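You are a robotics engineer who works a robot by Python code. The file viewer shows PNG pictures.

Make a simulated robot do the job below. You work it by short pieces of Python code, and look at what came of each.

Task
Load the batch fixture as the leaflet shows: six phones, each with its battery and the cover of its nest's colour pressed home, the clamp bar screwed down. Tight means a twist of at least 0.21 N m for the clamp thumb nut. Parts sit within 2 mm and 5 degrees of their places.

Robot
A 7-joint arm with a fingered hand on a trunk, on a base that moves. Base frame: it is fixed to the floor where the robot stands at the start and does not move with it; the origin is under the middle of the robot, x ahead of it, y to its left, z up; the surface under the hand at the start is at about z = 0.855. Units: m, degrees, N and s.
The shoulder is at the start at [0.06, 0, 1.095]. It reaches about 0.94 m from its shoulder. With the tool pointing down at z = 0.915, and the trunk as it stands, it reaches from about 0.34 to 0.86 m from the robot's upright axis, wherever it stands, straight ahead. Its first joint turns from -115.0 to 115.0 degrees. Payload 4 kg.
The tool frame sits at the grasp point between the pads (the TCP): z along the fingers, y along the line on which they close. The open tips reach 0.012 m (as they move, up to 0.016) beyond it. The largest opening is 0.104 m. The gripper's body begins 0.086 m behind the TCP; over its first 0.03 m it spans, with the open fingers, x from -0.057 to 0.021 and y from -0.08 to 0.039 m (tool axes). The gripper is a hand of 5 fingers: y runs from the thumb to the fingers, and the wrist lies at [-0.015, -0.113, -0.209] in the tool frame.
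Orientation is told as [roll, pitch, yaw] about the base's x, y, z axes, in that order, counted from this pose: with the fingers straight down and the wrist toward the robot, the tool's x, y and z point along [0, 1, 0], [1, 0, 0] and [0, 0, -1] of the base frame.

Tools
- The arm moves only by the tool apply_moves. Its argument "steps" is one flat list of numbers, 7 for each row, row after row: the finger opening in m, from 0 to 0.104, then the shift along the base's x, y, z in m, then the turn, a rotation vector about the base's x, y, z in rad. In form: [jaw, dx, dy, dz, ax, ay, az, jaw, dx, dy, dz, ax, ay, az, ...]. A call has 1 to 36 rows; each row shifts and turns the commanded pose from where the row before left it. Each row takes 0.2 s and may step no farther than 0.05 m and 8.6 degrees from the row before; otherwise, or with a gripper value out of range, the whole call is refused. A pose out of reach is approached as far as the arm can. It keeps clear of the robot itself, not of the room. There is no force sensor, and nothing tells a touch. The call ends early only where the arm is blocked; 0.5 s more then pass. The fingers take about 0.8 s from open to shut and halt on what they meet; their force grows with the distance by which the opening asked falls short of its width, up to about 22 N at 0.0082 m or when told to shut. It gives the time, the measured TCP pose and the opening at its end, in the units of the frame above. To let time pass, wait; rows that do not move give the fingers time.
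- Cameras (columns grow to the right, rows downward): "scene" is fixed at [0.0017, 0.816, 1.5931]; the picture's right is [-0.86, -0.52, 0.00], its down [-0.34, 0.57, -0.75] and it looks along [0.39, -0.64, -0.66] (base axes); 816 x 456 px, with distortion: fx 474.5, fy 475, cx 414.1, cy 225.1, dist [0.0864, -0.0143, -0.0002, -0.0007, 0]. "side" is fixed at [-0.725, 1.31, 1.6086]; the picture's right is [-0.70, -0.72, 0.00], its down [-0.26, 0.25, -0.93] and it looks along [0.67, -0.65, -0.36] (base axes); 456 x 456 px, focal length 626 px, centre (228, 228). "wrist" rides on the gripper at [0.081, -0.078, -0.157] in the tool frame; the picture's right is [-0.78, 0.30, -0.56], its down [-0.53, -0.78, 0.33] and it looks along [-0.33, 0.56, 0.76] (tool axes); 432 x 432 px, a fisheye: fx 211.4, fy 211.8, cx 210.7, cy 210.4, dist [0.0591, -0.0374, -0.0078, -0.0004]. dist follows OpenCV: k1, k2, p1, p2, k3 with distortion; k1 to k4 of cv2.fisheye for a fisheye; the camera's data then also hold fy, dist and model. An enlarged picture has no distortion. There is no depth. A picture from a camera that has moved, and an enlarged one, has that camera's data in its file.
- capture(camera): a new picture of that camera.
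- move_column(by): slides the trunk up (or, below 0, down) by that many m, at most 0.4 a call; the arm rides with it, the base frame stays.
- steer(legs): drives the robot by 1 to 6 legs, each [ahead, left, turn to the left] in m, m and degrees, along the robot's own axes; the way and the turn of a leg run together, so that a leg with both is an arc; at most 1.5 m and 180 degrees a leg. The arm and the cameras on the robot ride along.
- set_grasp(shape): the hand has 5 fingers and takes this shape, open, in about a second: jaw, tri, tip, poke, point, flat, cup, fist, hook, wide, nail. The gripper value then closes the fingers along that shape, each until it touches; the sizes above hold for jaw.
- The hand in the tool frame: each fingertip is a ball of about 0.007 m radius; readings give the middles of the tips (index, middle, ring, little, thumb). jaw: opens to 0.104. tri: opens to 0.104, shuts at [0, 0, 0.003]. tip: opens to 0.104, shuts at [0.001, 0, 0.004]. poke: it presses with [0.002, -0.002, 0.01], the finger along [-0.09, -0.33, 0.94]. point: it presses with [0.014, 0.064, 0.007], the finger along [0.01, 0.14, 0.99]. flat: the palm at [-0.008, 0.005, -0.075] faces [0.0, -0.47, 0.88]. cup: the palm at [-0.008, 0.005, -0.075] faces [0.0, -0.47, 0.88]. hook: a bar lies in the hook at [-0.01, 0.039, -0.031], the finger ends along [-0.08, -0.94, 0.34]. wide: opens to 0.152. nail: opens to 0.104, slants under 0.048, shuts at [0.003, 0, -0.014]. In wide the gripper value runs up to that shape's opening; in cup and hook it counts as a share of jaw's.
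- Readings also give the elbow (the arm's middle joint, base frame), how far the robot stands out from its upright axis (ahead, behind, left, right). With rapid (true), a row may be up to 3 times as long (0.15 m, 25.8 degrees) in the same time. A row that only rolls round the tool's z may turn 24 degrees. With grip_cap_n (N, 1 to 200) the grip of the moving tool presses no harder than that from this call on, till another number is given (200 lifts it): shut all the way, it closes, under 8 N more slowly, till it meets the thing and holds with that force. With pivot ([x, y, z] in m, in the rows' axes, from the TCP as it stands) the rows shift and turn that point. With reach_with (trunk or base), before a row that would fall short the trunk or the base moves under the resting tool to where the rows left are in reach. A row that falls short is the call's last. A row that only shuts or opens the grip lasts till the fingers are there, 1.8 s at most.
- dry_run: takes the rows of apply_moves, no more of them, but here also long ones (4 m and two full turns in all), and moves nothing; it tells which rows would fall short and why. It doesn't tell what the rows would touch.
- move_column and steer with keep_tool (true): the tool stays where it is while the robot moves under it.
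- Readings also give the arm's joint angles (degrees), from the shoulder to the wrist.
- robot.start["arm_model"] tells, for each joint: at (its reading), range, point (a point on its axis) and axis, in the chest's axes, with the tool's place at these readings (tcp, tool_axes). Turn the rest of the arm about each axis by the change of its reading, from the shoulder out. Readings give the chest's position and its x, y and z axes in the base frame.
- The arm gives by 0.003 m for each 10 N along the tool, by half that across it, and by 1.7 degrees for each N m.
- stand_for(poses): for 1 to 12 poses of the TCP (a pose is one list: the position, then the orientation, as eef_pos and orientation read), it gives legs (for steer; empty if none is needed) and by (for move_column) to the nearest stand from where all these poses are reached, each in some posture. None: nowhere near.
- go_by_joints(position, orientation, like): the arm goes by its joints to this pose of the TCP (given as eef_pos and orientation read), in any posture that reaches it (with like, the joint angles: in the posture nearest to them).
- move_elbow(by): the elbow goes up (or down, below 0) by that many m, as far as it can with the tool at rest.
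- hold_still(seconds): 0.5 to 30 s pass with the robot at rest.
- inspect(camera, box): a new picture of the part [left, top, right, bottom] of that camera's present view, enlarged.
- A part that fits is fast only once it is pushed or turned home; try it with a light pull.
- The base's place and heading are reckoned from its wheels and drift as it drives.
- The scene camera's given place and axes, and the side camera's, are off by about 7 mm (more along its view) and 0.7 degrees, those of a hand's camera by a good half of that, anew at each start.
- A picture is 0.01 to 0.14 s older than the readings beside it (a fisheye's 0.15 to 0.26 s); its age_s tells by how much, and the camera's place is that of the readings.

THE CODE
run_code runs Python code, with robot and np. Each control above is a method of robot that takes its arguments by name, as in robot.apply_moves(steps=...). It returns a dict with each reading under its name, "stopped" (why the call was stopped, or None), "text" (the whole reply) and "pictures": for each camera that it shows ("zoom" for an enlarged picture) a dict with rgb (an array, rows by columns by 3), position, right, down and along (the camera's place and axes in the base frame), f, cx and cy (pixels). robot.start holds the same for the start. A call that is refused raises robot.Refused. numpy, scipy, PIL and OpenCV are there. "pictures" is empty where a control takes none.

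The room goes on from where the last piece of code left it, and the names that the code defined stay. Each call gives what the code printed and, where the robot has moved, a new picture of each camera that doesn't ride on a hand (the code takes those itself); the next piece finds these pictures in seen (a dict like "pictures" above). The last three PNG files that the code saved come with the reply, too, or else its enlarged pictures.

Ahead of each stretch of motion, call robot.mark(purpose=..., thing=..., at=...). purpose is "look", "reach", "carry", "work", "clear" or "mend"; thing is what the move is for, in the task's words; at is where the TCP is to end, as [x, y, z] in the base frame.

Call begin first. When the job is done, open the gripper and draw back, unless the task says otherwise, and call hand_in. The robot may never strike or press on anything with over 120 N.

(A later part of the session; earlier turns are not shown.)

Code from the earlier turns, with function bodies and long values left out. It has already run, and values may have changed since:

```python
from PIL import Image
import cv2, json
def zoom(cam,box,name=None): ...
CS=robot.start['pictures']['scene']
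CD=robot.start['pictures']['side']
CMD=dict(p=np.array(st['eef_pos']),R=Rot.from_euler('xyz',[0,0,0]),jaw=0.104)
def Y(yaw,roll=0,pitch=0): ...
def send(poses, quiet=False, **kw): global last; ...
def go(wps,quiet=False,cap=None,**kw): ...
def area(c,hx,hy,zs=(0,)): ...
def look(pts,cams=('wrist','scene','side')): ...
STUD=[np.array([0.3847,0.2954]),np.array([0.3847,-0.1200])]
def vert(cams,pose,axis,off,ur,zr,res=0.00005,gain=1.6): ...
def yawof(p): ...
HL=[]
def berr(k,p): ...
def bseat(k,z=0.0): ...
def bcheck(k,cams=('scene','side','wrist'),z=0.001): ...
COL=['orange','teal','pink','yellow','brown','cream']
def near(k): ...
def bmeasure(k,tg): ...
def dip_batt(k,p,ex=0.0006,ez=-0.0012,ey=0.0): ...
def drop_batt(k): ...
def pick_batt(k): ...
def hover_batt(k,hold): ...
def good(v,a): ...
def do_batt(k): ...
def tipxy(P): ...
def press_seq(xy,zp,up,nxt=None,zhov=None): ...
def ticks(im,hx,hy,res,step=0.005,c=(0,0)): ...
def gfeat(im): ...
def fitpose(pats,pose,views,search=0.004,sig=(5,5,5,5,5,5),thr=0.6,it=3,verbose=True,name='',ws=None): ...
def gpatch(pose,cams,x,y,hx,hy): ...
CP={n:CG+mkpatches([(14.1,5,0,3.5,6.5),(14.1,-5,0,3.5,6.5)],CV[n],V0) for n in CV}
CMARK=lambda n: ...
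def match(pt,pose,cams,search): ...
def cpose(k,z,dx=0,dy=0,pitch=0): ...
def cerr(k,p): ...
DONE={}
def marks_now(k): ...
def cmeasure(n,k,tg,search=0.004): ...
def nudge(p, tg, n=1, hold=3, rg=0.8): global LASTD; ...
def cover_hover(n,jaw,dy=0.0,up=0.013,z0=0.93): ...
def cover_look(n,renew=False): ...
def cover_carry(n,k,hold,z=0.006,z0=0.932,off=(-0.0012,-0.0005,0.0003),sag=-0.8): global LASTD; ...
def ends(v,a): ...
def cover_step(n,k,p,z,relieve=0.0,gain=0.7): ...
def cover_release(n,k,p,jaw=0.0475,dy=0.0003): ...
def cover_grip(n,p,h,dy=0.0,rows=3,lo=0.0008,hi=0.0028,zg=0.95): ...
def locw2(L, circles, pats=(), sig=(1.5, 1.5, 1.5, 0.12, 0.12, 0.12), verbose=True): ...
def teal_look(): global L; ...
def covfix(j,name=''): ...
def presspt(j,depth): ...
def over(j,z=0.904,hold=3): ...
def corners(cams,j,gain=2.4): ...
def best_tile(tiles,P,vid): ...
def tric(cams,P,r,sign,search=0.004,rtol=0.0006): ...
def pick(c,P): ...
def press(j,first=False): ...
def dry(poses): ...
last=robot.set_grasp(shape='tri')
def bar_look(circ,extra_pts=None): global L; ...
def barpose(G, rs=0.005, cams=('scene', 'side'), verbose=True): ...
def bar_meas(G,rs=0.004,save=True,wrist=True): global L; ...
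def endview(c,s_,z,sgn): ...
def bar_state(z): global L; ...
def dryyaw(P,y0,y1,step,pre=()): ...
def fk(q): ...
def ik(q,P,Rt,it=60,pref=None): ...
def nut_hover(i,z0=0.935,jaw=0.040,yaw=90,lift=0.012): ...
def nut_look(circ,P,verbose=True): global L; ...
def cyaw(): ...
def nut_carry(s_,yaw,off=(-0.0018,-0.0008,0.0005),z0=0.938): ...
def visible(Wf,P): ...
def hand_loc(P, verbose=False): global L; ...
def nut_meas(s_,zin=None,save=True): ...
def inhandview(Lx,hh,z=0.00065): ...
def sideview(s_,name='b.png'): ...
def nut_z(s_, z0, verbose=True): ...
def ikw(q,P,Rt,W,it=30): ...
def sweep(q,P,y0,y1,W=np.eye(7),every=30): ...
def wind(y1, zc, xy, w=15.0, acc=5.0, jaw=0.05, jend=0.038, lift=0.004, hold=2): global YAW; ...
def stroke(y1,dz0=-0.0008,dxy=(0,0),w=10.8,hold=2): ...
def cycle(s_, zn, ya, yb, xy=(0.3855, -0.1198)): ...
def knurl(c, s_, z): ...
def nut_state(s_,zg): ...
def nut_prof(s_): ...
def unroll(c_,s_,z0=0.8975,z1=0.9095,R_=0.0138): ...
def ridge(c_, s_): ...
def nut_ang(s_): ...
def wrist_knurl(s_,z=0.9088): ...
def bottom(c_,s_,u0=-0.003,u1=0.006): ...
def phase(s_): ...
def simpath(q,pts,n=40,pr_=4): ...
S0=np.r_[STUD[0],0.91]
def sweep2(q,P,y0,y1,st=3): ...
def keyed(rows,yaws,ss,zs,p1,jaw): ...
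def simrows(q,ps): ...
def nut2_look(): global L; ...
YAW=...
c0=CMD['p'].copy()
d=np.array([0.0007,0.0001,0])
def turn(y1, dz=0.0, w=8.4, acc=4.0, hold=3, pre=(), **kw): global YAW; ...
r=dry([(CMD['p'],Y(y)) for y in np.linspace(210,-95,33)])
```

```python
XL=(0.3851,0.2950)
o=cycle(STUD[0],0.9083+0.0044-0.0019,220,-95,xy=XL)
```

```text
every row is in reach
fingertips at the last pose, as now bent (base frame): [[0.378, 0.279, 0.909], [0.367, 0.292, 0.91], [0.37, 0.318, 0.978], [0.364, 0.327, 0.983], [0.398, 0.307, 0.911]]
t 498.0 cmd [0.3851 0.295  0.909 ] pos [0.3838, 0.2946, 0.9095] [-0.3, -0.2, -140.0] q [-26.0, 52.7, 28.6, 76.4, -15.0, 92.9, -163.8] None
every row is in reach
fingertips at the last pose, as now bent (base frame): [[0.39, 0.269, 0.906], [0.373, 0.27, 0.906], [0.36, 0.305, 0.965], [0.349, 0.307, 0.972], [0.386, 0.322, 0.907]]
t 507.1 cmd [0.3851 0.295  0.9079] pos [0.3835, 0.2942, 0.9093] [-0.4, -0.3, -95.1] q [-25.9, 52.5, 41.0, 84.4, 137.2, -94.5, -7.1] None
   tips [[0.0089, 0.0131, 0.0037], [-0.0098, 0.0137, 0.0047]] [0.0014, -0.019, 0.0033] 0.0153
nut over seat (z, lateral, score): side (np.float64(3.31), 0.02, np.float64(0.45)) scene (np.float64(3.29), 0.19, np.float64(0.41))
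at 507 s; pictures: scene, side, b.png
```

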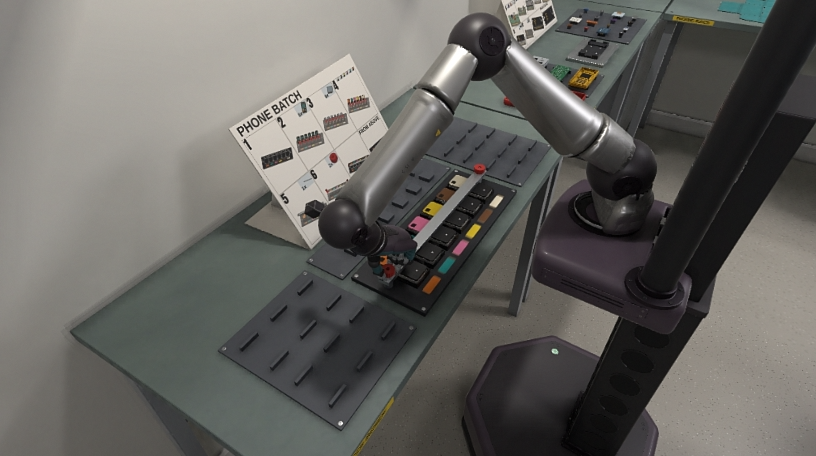

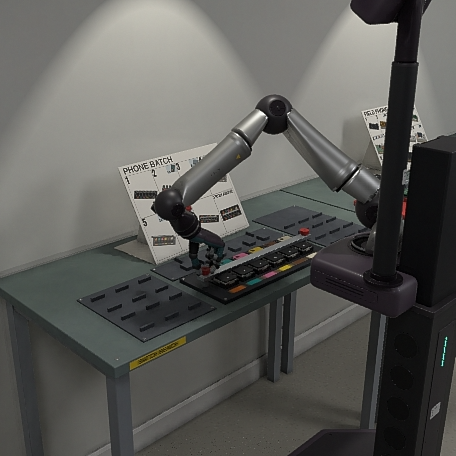

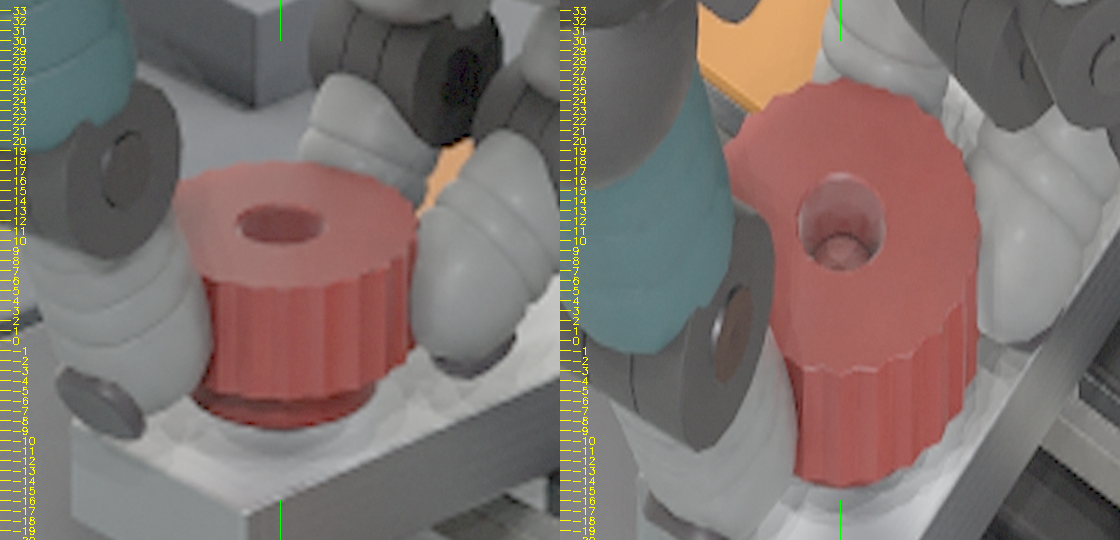

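```python
def okwind(ya):
    qa,w1,l1=sweep2(np.array(last['joint angles']),S0,YAW,ya); print('model wind ->',qa.round(0),w1,l1); return l1 is None
if okwind(220): o=cycle(STUD[0],0.9083+0.0033-0.0019,220,-95,xy=XL)
```

```text
model wind -> [ -29.   52.   24.   76.  -12.   93. -166.] 2.2 None
every row is in reach
fingertips at the last pose, as now bent (base frame): [[0.379, 0.28, 0.909], [0.367, 0.294, 0.909], [0.372, 0.318, 0.979], [0.365, 0.327, 0.984], [0.399, 0.307, 0.91]]
t 514.2 cmd [0.3851 0.295  0.9079] pos [0.3839, 0.2955, 0.9079] [-0.5, -0.2, -139.9] q [-28.0, 52.1, 25.3, 76.0, -12.8, 92.6, -165.8] None
every row is in reach
fingertips at the last pose, as now bent (base frame): [[0.39, 0.269, 0.905], [0.374, 0.27, 0.905], [0.36, 0.305, 0.965], [0.349, 0.308, 0.971], [0.386, 0.322, 0.906]]
t 522.3 cmd [0.3851 0.295  0.9068] pos [0.3834, 0.2969, 0.9085] [-0.4, -0.2, -95.1] q [-24.8, 53.6, 42.9, 84.4, 135.7, -94.9, -6.3] None
   tips [[0.0097, 0.0159, 0.0023], [-0.0094, 0.0146, 0.0036]] [0.0002, -0.0177, 0.0029] 0.0194
nut over seat (z, lateral, score): side (np.float64(2.17), 0.09, np.float64(0.47)) scene (np.float64(2.44), -0.14, np.float64(0.33))
at 522 s; pictures: scene, side, b.png
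```

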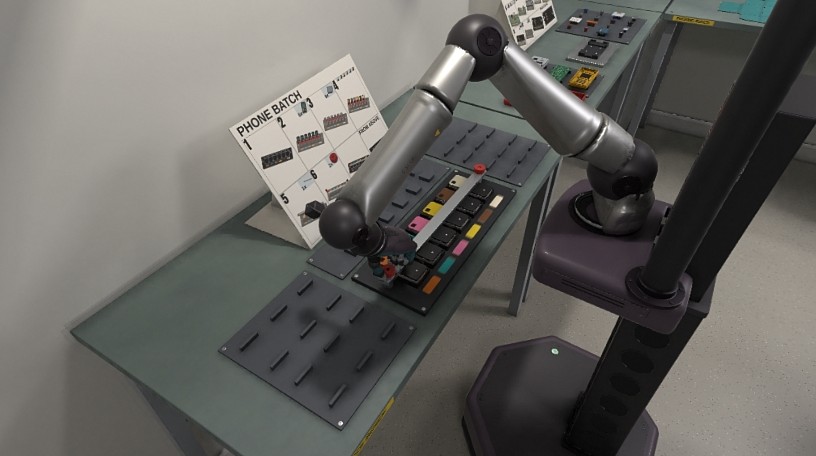

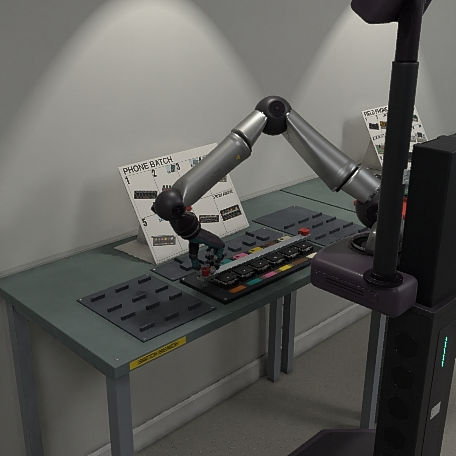

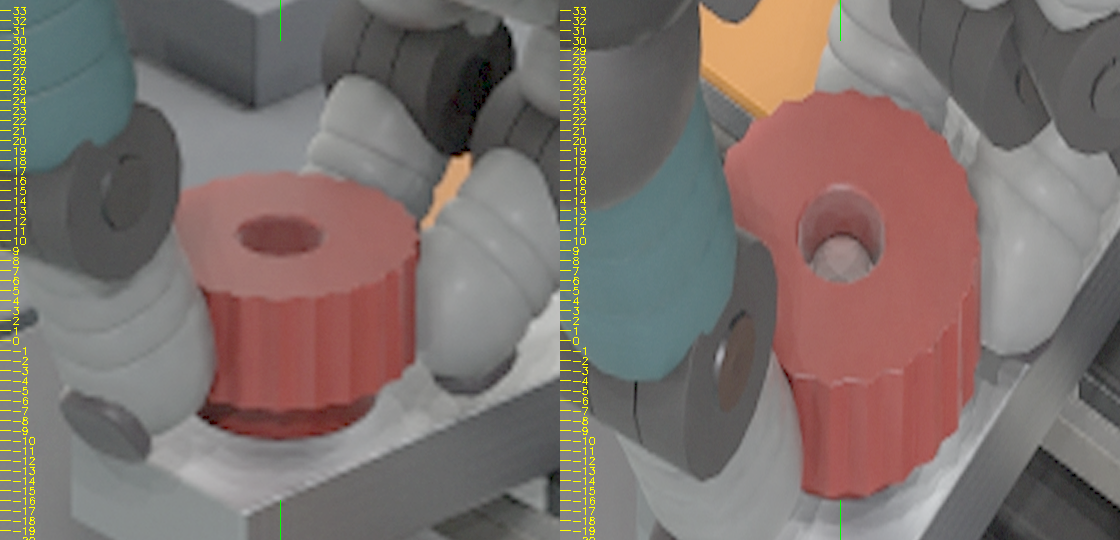

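```python
if okwind(218): o=cycle(STUD[0],0.9083+0.0022-0.0017,218,-112,xy=XL)
```

```text
model wind -> [ -30.   52.   22.   75.  -10.   92. -165.] 4.4 None
every row is in reach
fingertips at the last pose, as now bent (base frame): [[0.377, 0.279, 0.909], [0.366, 0.293, 0.908], [0.372, 0.317, 0.978], [0.366, 0.328, 0.982], [0.398, 0.307, 0.908]]
t 529.4 cmd [0.3851 0.295  0.907 ] pos [0.384, 0.2951, 0.9084] [0.0, -0.3, -142.1] q [-19.7, 56.3, 39.8, 76.0, -21.4, 94.8, -156.6] None
every row is in reach
fingertips at the last pose, as now bent (base frame): [[0.382, 0.268, 0.904], [0.366, 0.275, 0.904], [0.364, 0.311, 0.963], [0.354, 0.316, 0.97], [0.394, 0.32, 0.905]]
t 538.4 cmd [0.3851 0.295  0.9059] pos [0.3841, 0.296, 0.907] [-0.3, -0.3, -112.1] q [-32.0, 50.9, 26.8, 79.7, 153.2, -92.5, -2.8] None
   tips [[0.0092, 0.0151, 0.0033], [-0.0092, 0.0149, 0.0041]] [-0.0002, -0.0189, 0.0033] 0.0178
nut over seat (z, lateral, score): side (np.float64(1.07), 0.02, np.float64(0.52)) scene (np.float64(1.34), -0.14, np.float64(0.29))
at 538 s; pictures: scene, side, b.png
```

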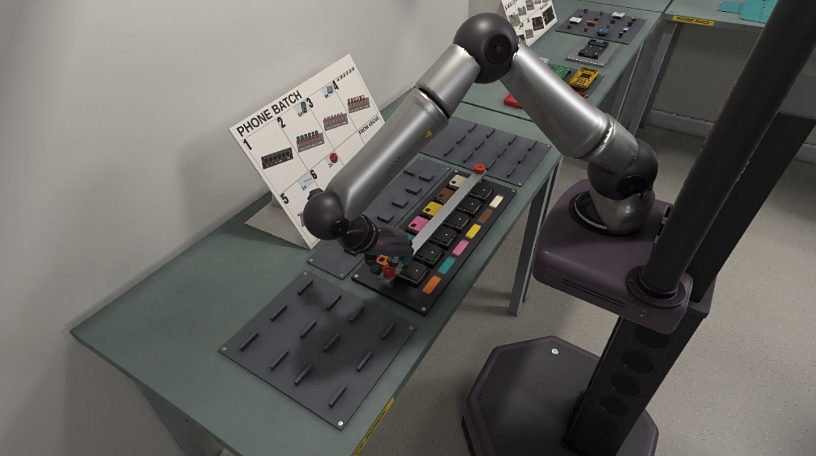

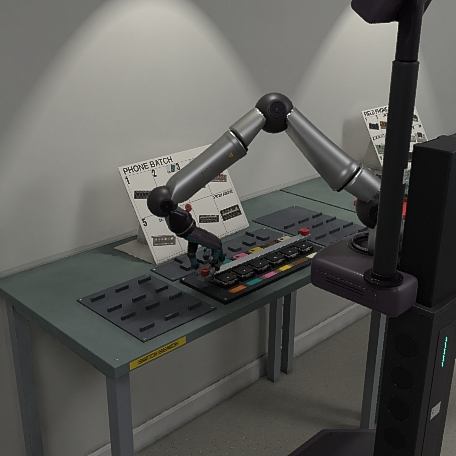

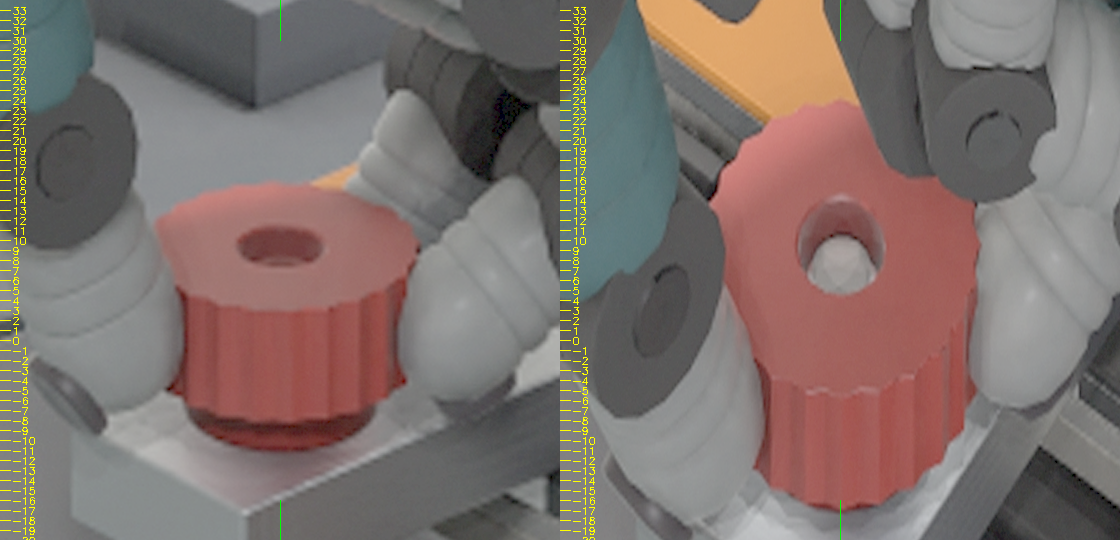

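```python
if okwind(218):
    r=dry([(CMD['p']+[0,0,0.004],Y(y)) for y in np.linspace(YAW+10,218,33)])
    if 'every row is in reach' in r['text']:
        wind(218,0.9058,XL)
        send([(CMD['p'],CMD['R'],0.0)],quiet=True,grip_cap_n=200)
        turn(-37,dz=-0.0006,w=10.8,hold=3)
        NS=[]; k0,h=phase(STUD[0]); sideview(STUD[0]); nut_z(STUD[0],0.9088)
```

```text
model wind -> [ -20.   56.   39.   76.  -21.   95. -157.] 0.9 None
every row is in reach
fingertips at the last pose, as now bent (base frame): [[0.378, 0.278, 0.907], [0.366, 0.293, 0.907], [0.373, 0.318, 0.977], [0.366, 0.328, 0.982], [0.399, 0.307, 0.908]]
t 545.3 cmd [0.3851 0.295  0.9058] pos [0.383, 0.2967, 0.9079] [-0.6, -0.3, -141.9] q [-20.1, 56.2, 39.1, 75.8, -20.9, 94.4, -157.3] None
t 552.9 cmd [0.3851 0.295  0.9052] pos [0.3836, 0.2949, 0.906] [-0.5, -0.1, -36.5] q [-30.3, 38.6, 34.7, 107.1, 114.5, -68.3, -41.4] None
   tips [[0.0097, 0.0149, 0.004], [-0.01, 0.0154, 0.0041]] [-0.0049, -0.0171, 0.002] 0.0165
  wrist cam off [0.42 0.71 0.35] [ 0.03 -0.06  0.03] [0.3 0.1 0.3 0.2 0.2 0.1]
   hand-cmd [-1.5   0.41  1.8 ] [-0.58  0.22  0.27]
hand [383.6  295.41 907.  ] [ -0.59  -0.17 -36.73]
yaw -37 knurl wrist (6.63, 0.167, 183) scene (6.97, 0.102, 80) ridges (6.7, 0.8, 50) (7.3, 0.63, 65)
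nut over seat (z, lateral, score): side (np.float64(1.54), -3.59, np.float64(0.19)) scene (np.float64(0.5), -0.08, np.float64(0.28))
at 553 s; pictures: scene, side, b.png
```

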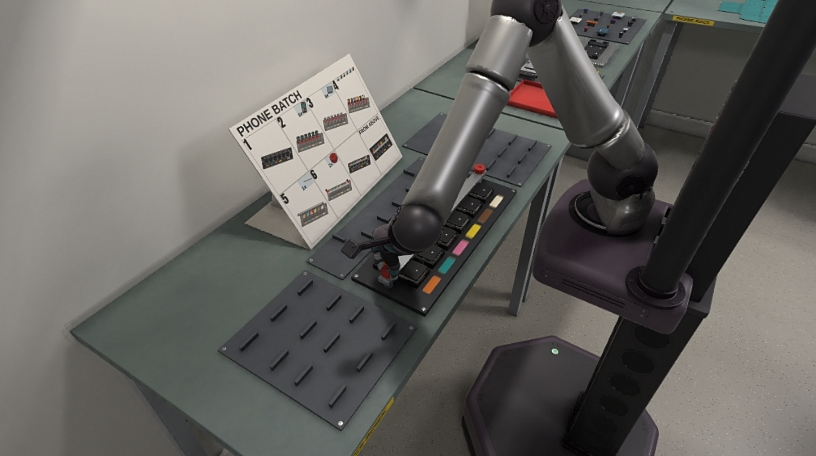

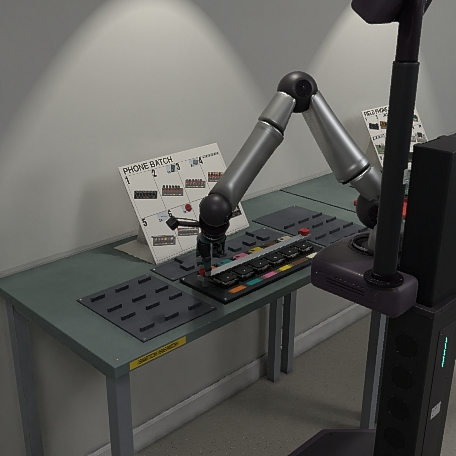

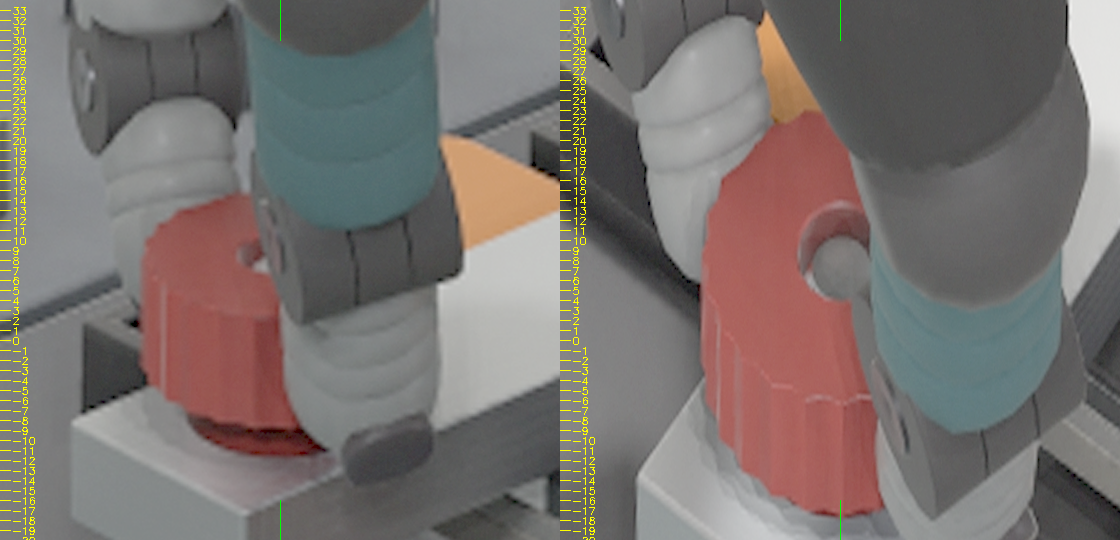

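```python
for y_ in (-47,-57,-67,-77):
    r=turn(y_,w=5.0,acc=3.5,hold=3); k1,h=phase(STUD[0]); f=(k0-k1+2)%15-2; print('  ==> nut followed',round(f,1),'of 10'); k0=k1
    if f<3.0 or r['gripper_width']<0.013 or abs(r['fingertips'][4][0])>0.0075: break
sideview(STUD[0]); h_loaded=h
```

```text
t 554.4 cmd [0.3851 0.295  0.9052] pos [0.3838, 0.2958, 0.9064] [-0.7, -0.3, -46.3] q [-31.6, 40.8, 34.0, 102.8, 119.6, -73.5, -37.1] None
   tips [[0.0074, 0.0171, 0.0039], [-0.0103, 0.0132, 0.0042]] [-0.0016, -0.0169, 0.0013] 0.0166
  wrist cam off [-0.28 -0.35 -0.31] [-0.02 -0.    0.07] [0.2 0.2 0.2 0.2 0.2 0.1]
   hand-cmd [-2.32 -0.11  1.72] [-0.82  0.47  0.61]
hand [382.78 294.89 906.92] [ -0.9   -0.27 -46.39]
yaw -47 knurl wrist (6.96, 0.195, 200) scene (7.72, 0.161, 73) ridges (6.5, 0.86, 28) (7.6, 0.9, 42)
  ==> nut followed -0.3 of 10
at 554 s; pictures: scene, side, b.png
```

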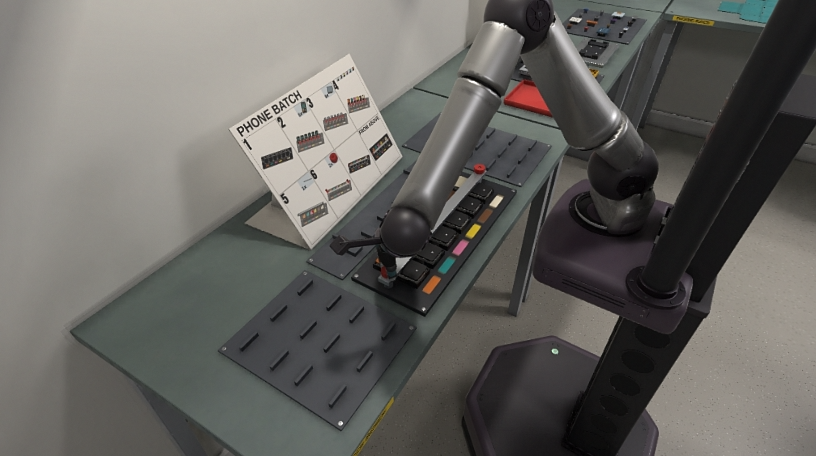

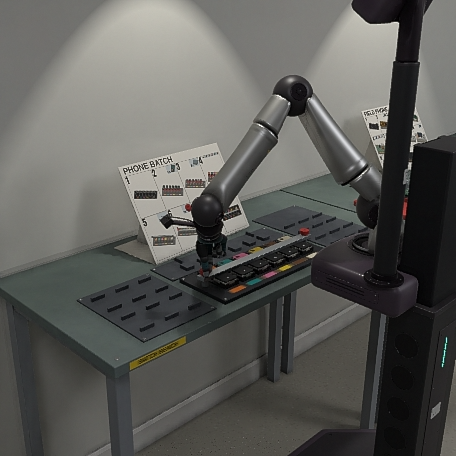

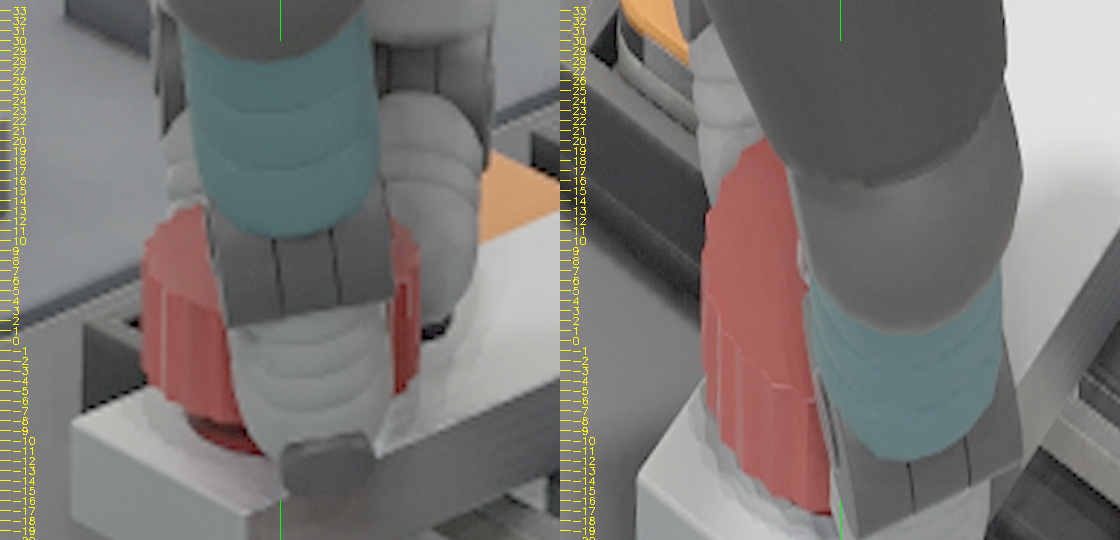

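```python
for y_ in (-57,-67):
    r=turn(y_,w=5.0,acc=3.5,hold=3); k1,h=phase(STUD[0]); f=(k0-k1+2)%15-2; print('  ==> nut followed',round(f,1),'of 10'); k0=k1
    if r['gripper_width']<0.013 or abs(r['fingertips'][4][0])>0.0075 or r['fingertips'][4][0]>0.002: break
sideview(STUD[0]); h_loaded=h
```

```text
t 555.7 cmd [0.3851 0.295  0.9052] pos [0.3834, 0.2959, 0.9064] [-0.4, -0.4, -56.6] q [-32.4, 42.8, 33.3, 98.9, 124.5, -77.9, -31.7] None
   tips [[0.0074, 0.0171, 0.0039], [-0.0103, 0.0132, 0.0042]] [-0.0019, -0.018, 0.0021] 0.0166
  wrist cam off [ 1.41 -0.03 -0.05] [ 0.   -0.04  0.01] [0.2 0.2 0.2 0.1 0.1 0.2]
   hand-cmd [-2.54  0.15  1.76] [-0.64  0.25  0.43]
hand [382.56 295.15 906.96] [ -0.56  -0.4  -56.57]
yaw -57 knurl wrist (13.37, 0.177, 181) scene (13.35, 0.131, 87) ridges (8.4, 0.71, 13) (14.4, 0.65, 19)
  ==> nut followed 8.6 of 10
t 557.0 cmd [0.3851 0.295  0.9052] pos [0.3828, 0.2944, 0.9069] [-0.6, -0.3, -66.2] q [-32.8, 44.7, 32.6, 94.8, 129.3, -81.9, -27.3] None
   tips [[0.0074, 0.0171, 0.0039], [-0.0103, 0.0132, 0.0042]] [-0.0019, -0.018, 0.0021] 0.0167
  wrist cam off [-0.38 -0.08  0.87] [ 0.   -0.06  0.15] [0.1 0.3 0.3 0.3 0.2 0.2]
   hand-cmd [-2.43  0.64  2.09] [-0.63  0.53  0.79]
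hand [382.67 295.64 907.29] [ -0.73  -0.37 -66.21]
yaw -67 knurl wrist (5.65, 0.166, 214) scene (5.25, 0.183, 84) ridges (6.3, 0.82, 27) (11.5, 0.98, 11)
  ==> nut followed 7.7 of 10
at 557 s; pictures: scene, side, b.png
```

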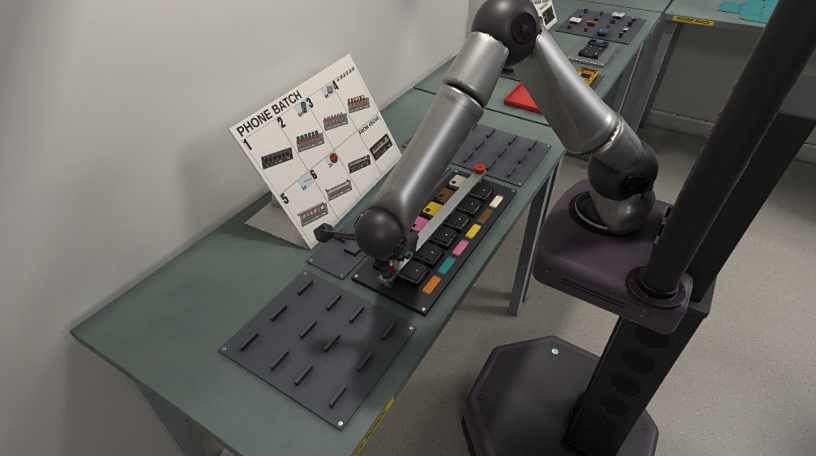

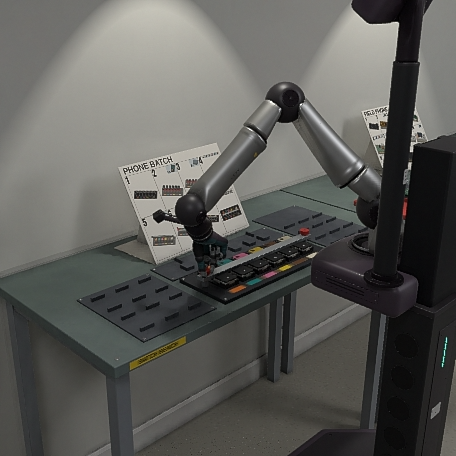

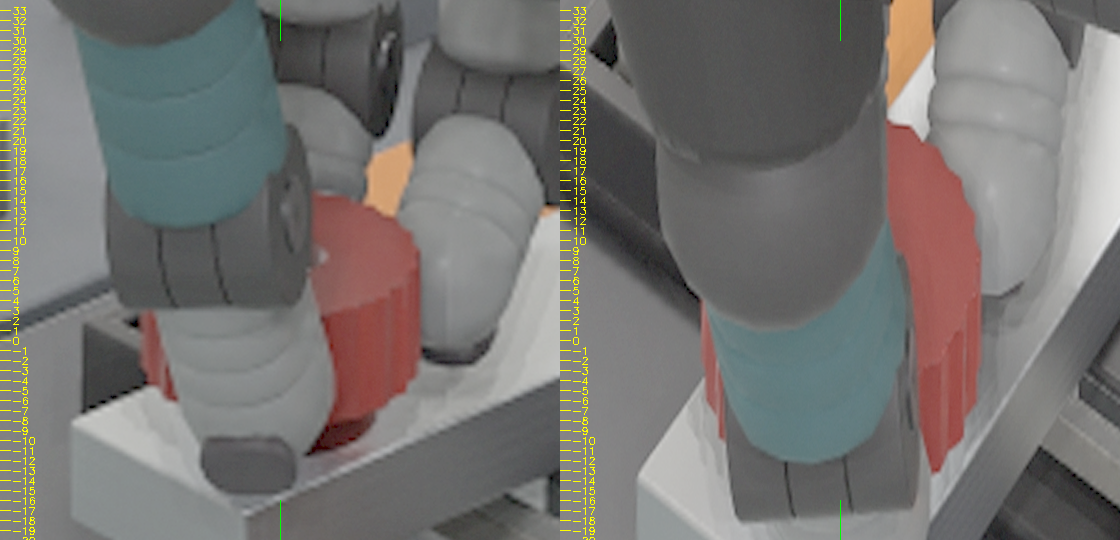

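```python
still=0
for y_ in (-77,-87,-97,-107):
    r=turn(y_,w=5.0,acc=3.5,hold=3); k1,h=phase(STUD[0]); f=(k0-k1+2)%15-2; print('  ==> nut followed',round(f,1),'of 10'); k0=k1
    still=still+1 if f<3 else 0
    if still>=2 or r['gripper_width']<0.013 or abs(r['fingertips'][4][0])>0.0075 or r['fingertips'][4][0]>0.0015: break
sideview(STUD[0]); h_loaded=h
```

```text
t 558.8 cmd [0.3851 0.295  0.9052] pos [0.3869, 0.2895, 0.9061] [-0.4, -0.8, -77.3] q [-32.7, 46.7, 31.4, 90.7, 134.2, -85.8, -21.6] None
   tips [[0.007, 0.0097, 0.0033], [-0.0113, 0.008, 0.0032]] [0.0151, 0.007, -0.0064] 0.0079
  wrist cam off [ 0.6  -0.72  0.61] [-0.04 -0.    0.01] [0.  0.1 0.1 0.1]
   hand-cmd [ 1.58 -5.21  1.17] [-0.94  0.3  -0.36]
hand [386.68 289.79 906.37] [ -0.51  -0.85 -77.35]
yaw -77 knurl wrist (11.64, 0.102, 36) scene (3.71, 0.175, 189) ridges (4.6, 0.63, 107) (5.1, 0.77, 100)
  ==> nut followed 9.0 of 10
at 559 s; pictures: scene, side, b.png
```

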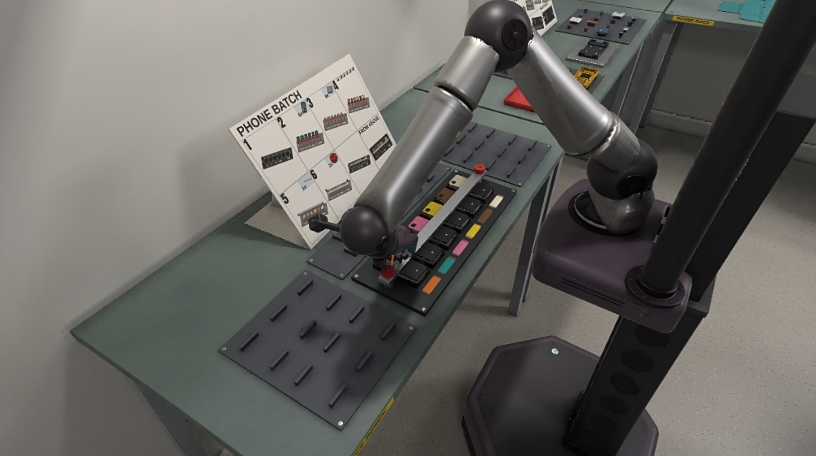

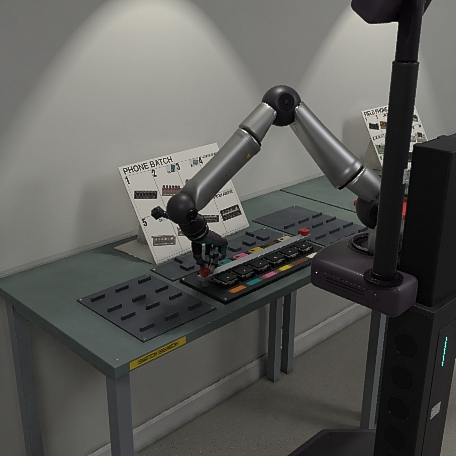

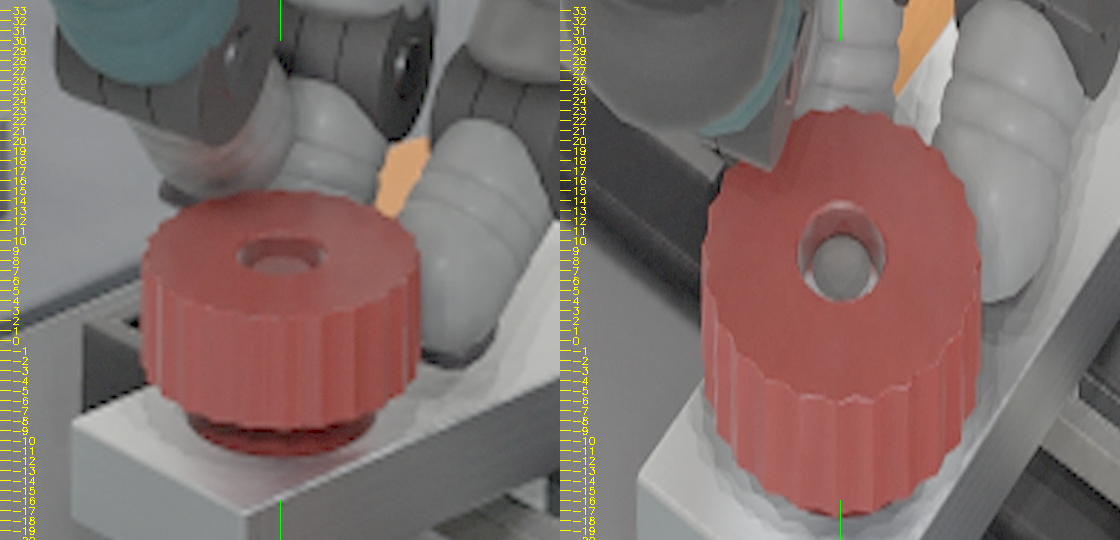

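```python
robot.mark(purpose="clear",thing="left thumb nut",at=[STUD[0][0],STUD[0][1],0.94])
c0=CMD['p'].copy(); R0_=CMD['R']
r=send([(c0+[0,0,0.003],R0_,0.042),(c0+[0,0,0.005],R0_,0.042)]+[(c0+[0,0,0.005],R0_,0.042)]*3,quiet=True)
print(r['eef_pos'],r['orientation'],r['fingertips'])
k1,h=phase(STUD[0]); sideview(STUD[0]); nut_z(STUD[0],0.9088)
print('yaw errors (vision) in the past steps:'); 
for c_,h_,q_ in HL[-24:]: print(round(yawof(c_),1),round(float((h_[1]*c_[1].inv()).as_rotvec(degrees=True)[2]),2),((h_[0]-c_[0])*1e3).round(1),q_)
```

```text
[0.3839, 0.295, 0.9114] [-0.6, -0.6, -77.0] [[0.0078, 0.0281, 0.0025], [-0.0081, 0.028, 0.0032], [-0.025, -0.007, -0.0554], [-0.0354, -0.0087, -0.0619], [0.0001, -0.029, 0.0036]]
  wrist cam off [ 0.6  -0.98 -0.55] [-0.05 -0.05 -0.02] [0.2 0.  0.2 0.1]
   hand-cmd [-1.32  1.04  1.91] [-0.63  0.6  -0.05]
hand [383.78 296.04 912.11] [ -0.73  -0.48 -77.04]
yaw -77 knurl wrist (3.73, 0.192, 284) scene (3.74, 0.194, 95) ridges (7.9, 0.19, 82) (9.5, 0.4, 63)
nut over seat (z, lateral, score): side (np.float64(0.74), 0.42, np.float64(0.33)) scene (np.float64(0.71), -0.12, np.float64(0.39))
yaw errors (vision) in the past steps:
-102.0 2.41 [ 0.4  0.9 -0.6] [18.8, 26.4, 20.2, 123.3, 123.2, -57.8, -35.8]
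-102.0 2.41 [ 0.4  0.9 -0.6] [18.8, 26.4, 20.2, 123.3, 123.2, -57.8, -35.8]
-109.0 0.58 [ 0.8  1.2 -0.2] [18.4, 27.9, 19.9, 120.5, 127.5, -61.4, -33.1]
-119.0 0.03 [ 1.  -5.4  0.8] [18.8, 30.0, 19.0, 116.5, 133.2, -66.0, -29.8]
-129.0 -0.23 [-0.9 -5.9  1. ] [19.4, 31.8, 18.3, 112.9, 138.8, -69.6, -26.0]
-132.0 0.15 [0.8 0.8 0.3] [19.2, 32.2, 18.5, 112.1, 140.6, -70.4, -24.7]
-138.0 0.32 [1.  0.7 0.3] [19.7, 33.1, 18.1, 110.3, 143.8, -72.2, -22.1]
-147.0 0.58 [ 1.4 -0.   1. ] [20.4, 34.4, 17.3, 107.7, 148.0, -74.4, -18.3]
-156.0 1.09 [0.2 2.8 1. ] [21.2, 35.8, 16.6, 105.2, 152.9, -76.7, -14.2]
-156.0 -0.08 [0.  1.5 0.4] [21.3, 35.8, 16.5, 105.1, 153.1, -76.8, -14.1]
40.0 0.02 [-2.4  1.6  1.4] [40.2, 54.8, 3.1, 70.0, 42.6, 55.1, -103.9]
40.0 0.06 [-1.2  0.9  1. ] [40.4, 57.1, 3.6, 69.2, 42.8, 53.8, -105.0]
40.0 0.05 [-1.7  0.5  1.1] [40.4, 57.1, 3.5, 69.2, 42.8, 53.9, -105.0]
-140.0 -0.17 [-0.   1.   1.1] [-23.1, 52.4, 34.0, 76.0, -17.5, 95.2, -161.2]
-140.0 -0.17 [-0.   1.   1.1] [-23.1, 52.4, 34.0, 76.0, -17.5, 95.2, -161.2]
-140.0 -0.16 [-0.8  0.1  0.8] [-23.3, 53.3, 33.8, 76.4, -17.8, 94.2, -161.1]
-140.0 -0.15 [-0.2  0.   1.9] [-23.4, 54.1, 33.6, 76.0, -18.1, 93.9, -161.1]
-95.0 0.59 [-0.4  0.8  1.5] [-28.5, 50.9, 36.4, 84.4, 139.8, -92.6, -9.4]
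-37.0 0.27 [-1.5  0.4  1.8] [-30.3, 38.6, 34.7, 107.1, 114.5, -68.3, -41.4]
-47.0 0.61 [-2.3 -0.1  1.7] [-31.6, 40.8, 34.0, 102.8, 119.6, -73.5, -37.1]
-57.0 0.43 [-2.5  0.2  1.8] [-32.4, 42.8, 33.3, 98.9, 124.5, -77.9, -31.7]
-67.0 0.79 [-2.4  0.6  2.1] [-32.8, 44.7, 32.6, 94.8, 129.3, -81.9, -27.3]
-77.0 -0.36 [ 1.6 -5.2  1.2] [-32.7, 46.7, 31.4, 90.7, 134.2, -85.8, -21.6]
-77.0 -0.05 [-1.3  1.   1.9] [-32.8, 46.1, 31.9, 90.4, 134.8, -86.2, -22.0]
at 560 s; pictures: scene, side, b.png
```

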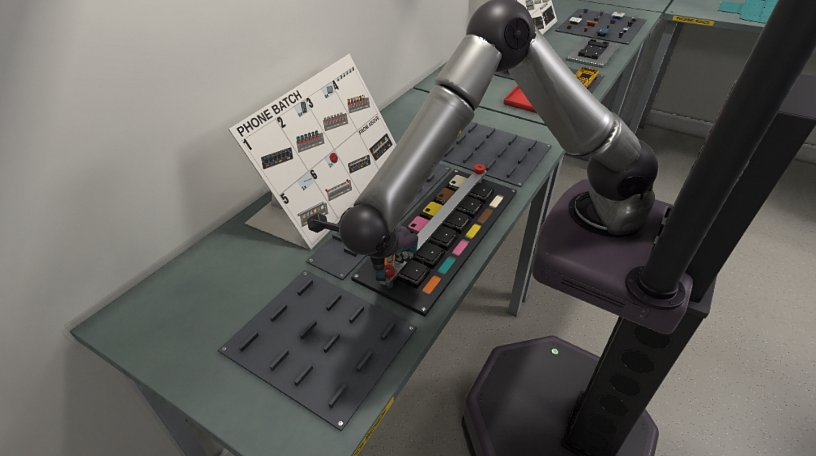

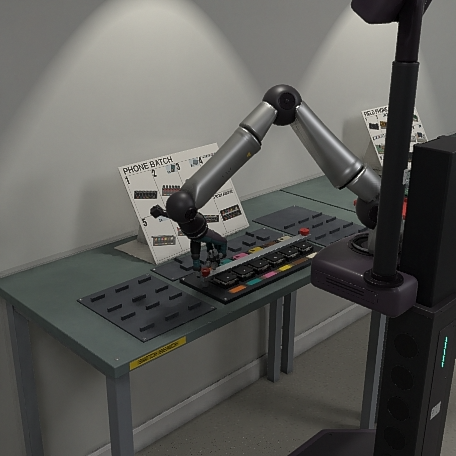

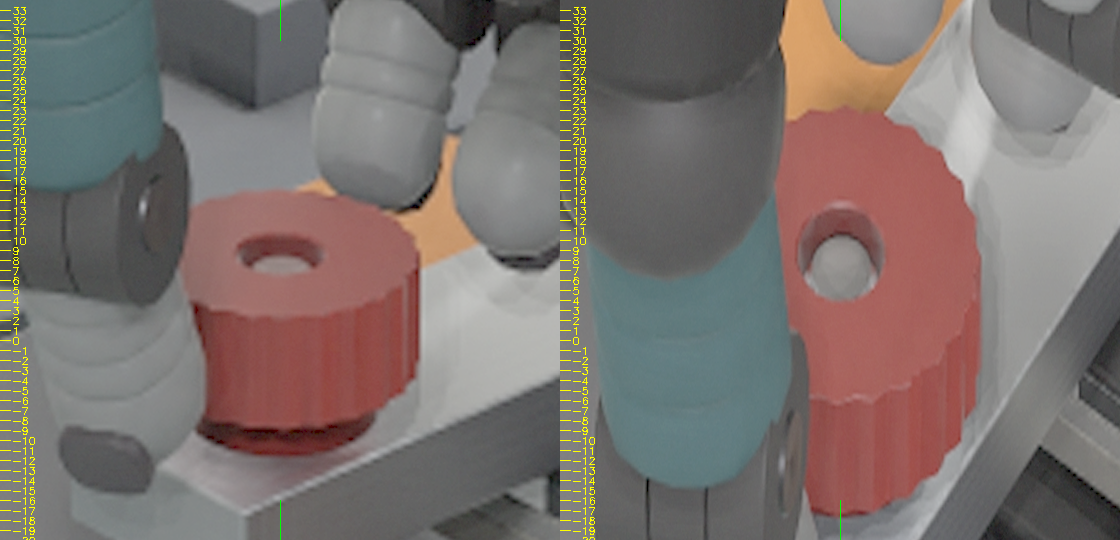

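```python
robot.mark(purpose="clear",thing="the loaded fixture",at=[0.38,0.36,1.05])
p0=CMD['p'].copy()
r=dry([([p0[0],p0[1],0.95],CMD['R']),([0.38,0.36,1.05],CMD['R'])])
if 'every row is in reach' in r['text']:
    r=go([([p0[0],p0[1],0.945],None,None,0.02),([0.38,0.36,1.05],None,0.104)],quiet=True,blend=0.02); print(r['eef_pos'],r['gripper_width'],r['stopped'])
a_=zoom('scene',[340,150,560,310]); b_=zoom('side',[175,200,335,320])
Image.fromarray(a_['rgb']).save('a.png'); Image.fromarray(b_['rgb']).resize((b_['rgb'].shape[1]*2,b_['rgb'].shape[0]*2),Image.BICUBIC).save('b.png')
W=robot.capture(camera='wrist')['pictures']['wrist']; Image.fromarray(W['rgb']).resize((864,864)).save('c.png')
```

```text
every row is in reach
fingertips at the last pose, as now bent (base frame): [[0.393, 0.335, 1.048], [0.376, 0.331, 1.047], [0.353, 0.362, 1.106], [0.342, 0.36, 1.113], [0.372, 0.389, 1.048]]
[0.3791, 0.3591, 1.051] 0.0963 None
at 563 s; pictures: scene, side, a.png, b.png, c.png
```

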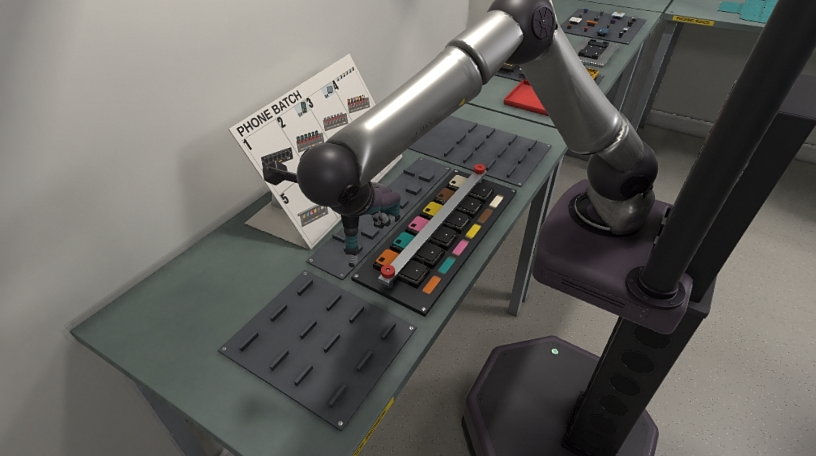

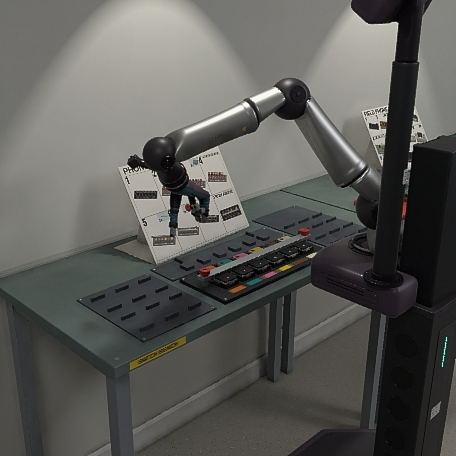

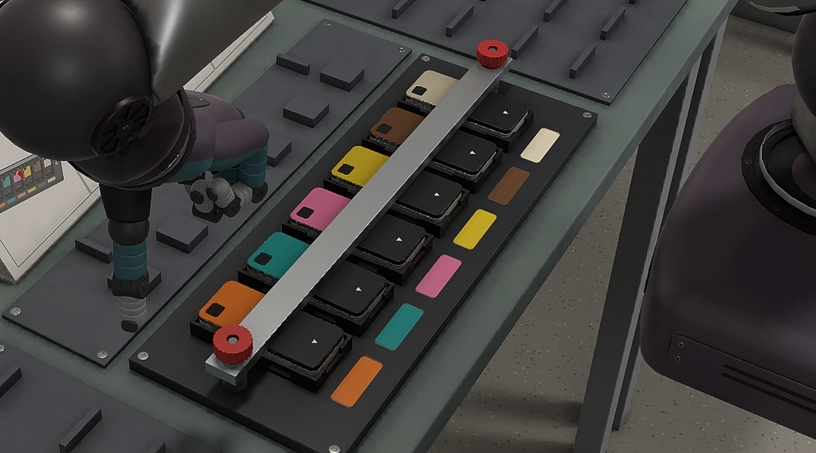

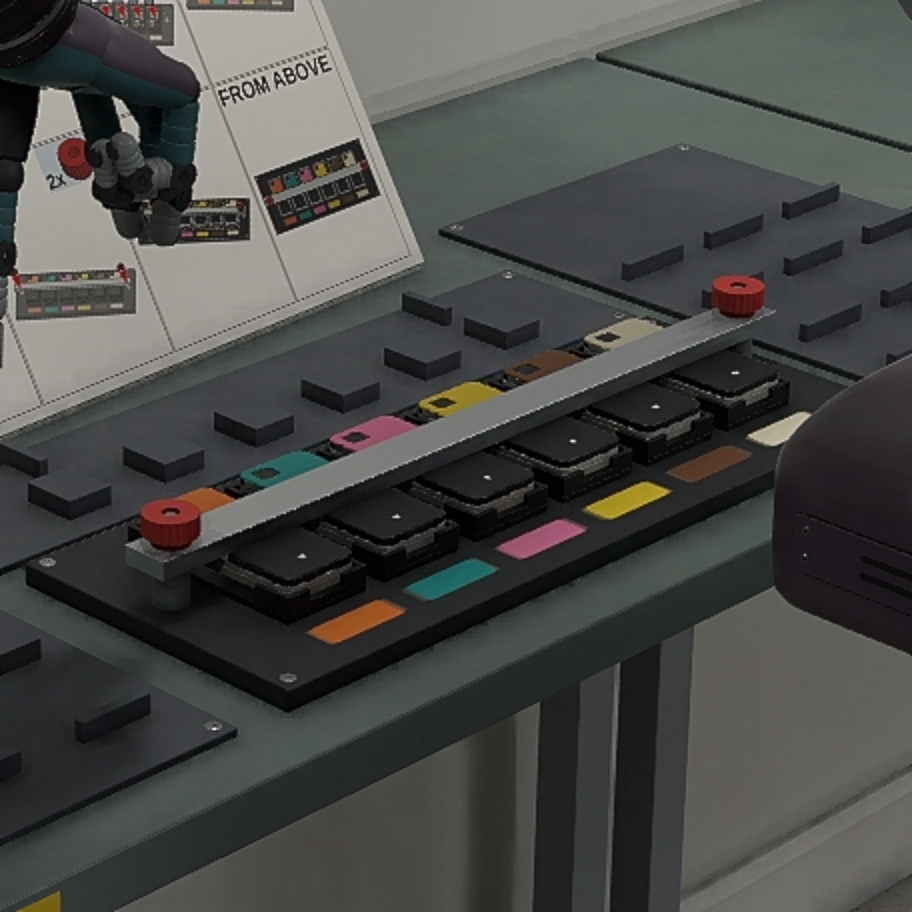

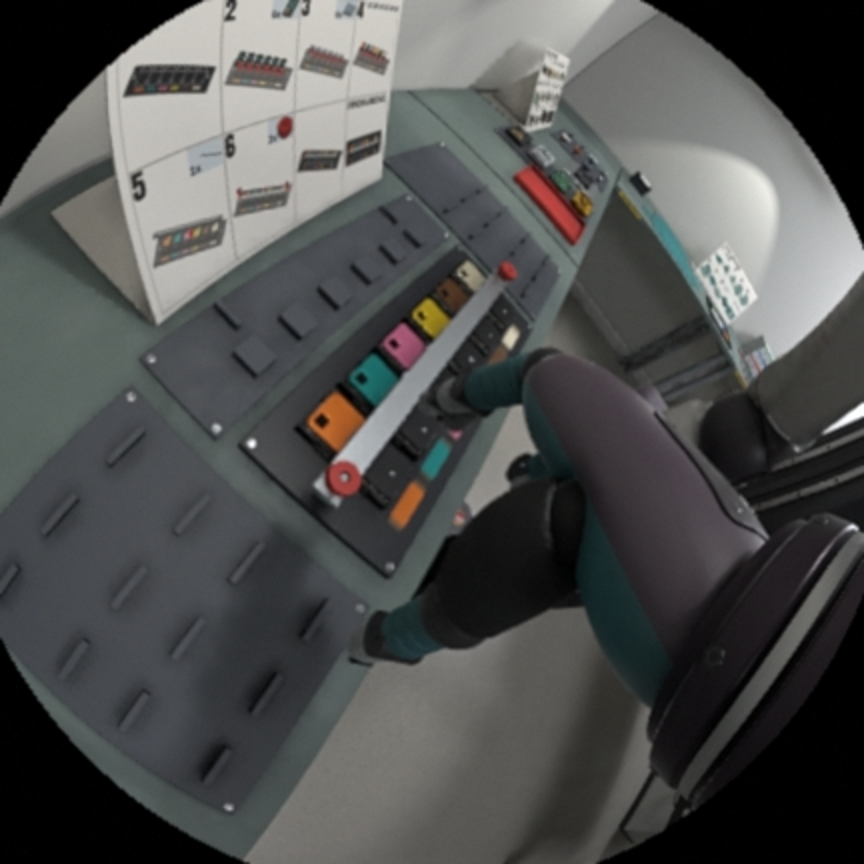

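```python
for j in range(6):
    Lx=look(area(DONE[j][0],0.052,0.024),('scene','side'))
    q=fitpose(CP[COL[j]][:2],DONE[j],[Lx['scene'],Lx['side']],name=COL[j],ws=[0.0001,0.0003],sig=(2,2,2,0.3,0.6,2),verbose=False)
    print(COL[j],'change since pressing',((q[0]-DONE[j][0])*1e3).round(2),len(fitpose.obs)); cerr(j,q)
ims=[]
for s_ in STUD:
    nut_z(s_,0.9088); print('  knurl',knurl(nut_z.c[1],s_,0.9088))
    ims.append(vert([nut_z.c[0]],(np.r_[s_,0.883],Y(0)),'x',-0.013,(-0.03,0.03),(-0.004,0.040),res=0.0001))
Image.fromarray(np.hstack(ims)).save('a.png')
now=seen['scene']['rgb'].astype(float); old=CS['rgb'].astype(float)
Image.fromarray(np.abs(cv2.GaussianBlur(now-old,(0,0),0.8)*3).clip(0,255).astype(np.uint8)).save('b.png')
now=seen['side']['rgb'].astype(float); old=CD['rgb'].astype(float)
Image.fromarray(np.abs(cv2.GaussianBlur(now-old,(0,0),0.8)*3).clip(0,255).astype(np.uint8)).resize((912,912)).save('c.png')
```

```text
orange change since pressing [-0.14  0.53  0.42] 3
   cover vs seat [-0.35  0.59  0.71] [ 0.02 -0.36  0.84]
teal change since pressing [0.03 0.   0.03] 4
   cover vs seat [0.08 0.48 0.21] [ 0.8  -0.2  -0.11]
pink change since pressing [0.5  0.18 0.02] 4
   cover vs seat [0.02 0.58 0.38] [-0.12 -0.25  0.92]
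yellow change since pressing [ 0.23 -0.01  0.03] 4
   cover vs seat [ 0.05 -0.05  0.21] [ 0.55 -0.13  0.7 ]
brown change since pressing [0.05 0.28 0.12] 4
   cover vs seat [-0.14  0.21  0.32] [ 0.21 -0.3   0.65]
cream change since pressing [ 0.16  0.16 -0.01] 4
   cover vs seat [0.04 0.05 0.24] [-0.13 -0.25  0.96]
nut over seat (z, lateral, score): side (np.float64(0.26), -0.11, np.float64(0.53)) scene (np.float64(0.18), -0.09, np.float64(0.56))
  knurl (4.16, 0.186, 308)
nut over seat (z, lateral, score): side (np.float64(0.17), -0.1, np.float64(0.54)) scene (np.float64(0.31), 0.0, np.float64(0.65))
  knurl (4.85, 0.18, 360)
at 569 s; pictures: a.png, b.png, c.png
```

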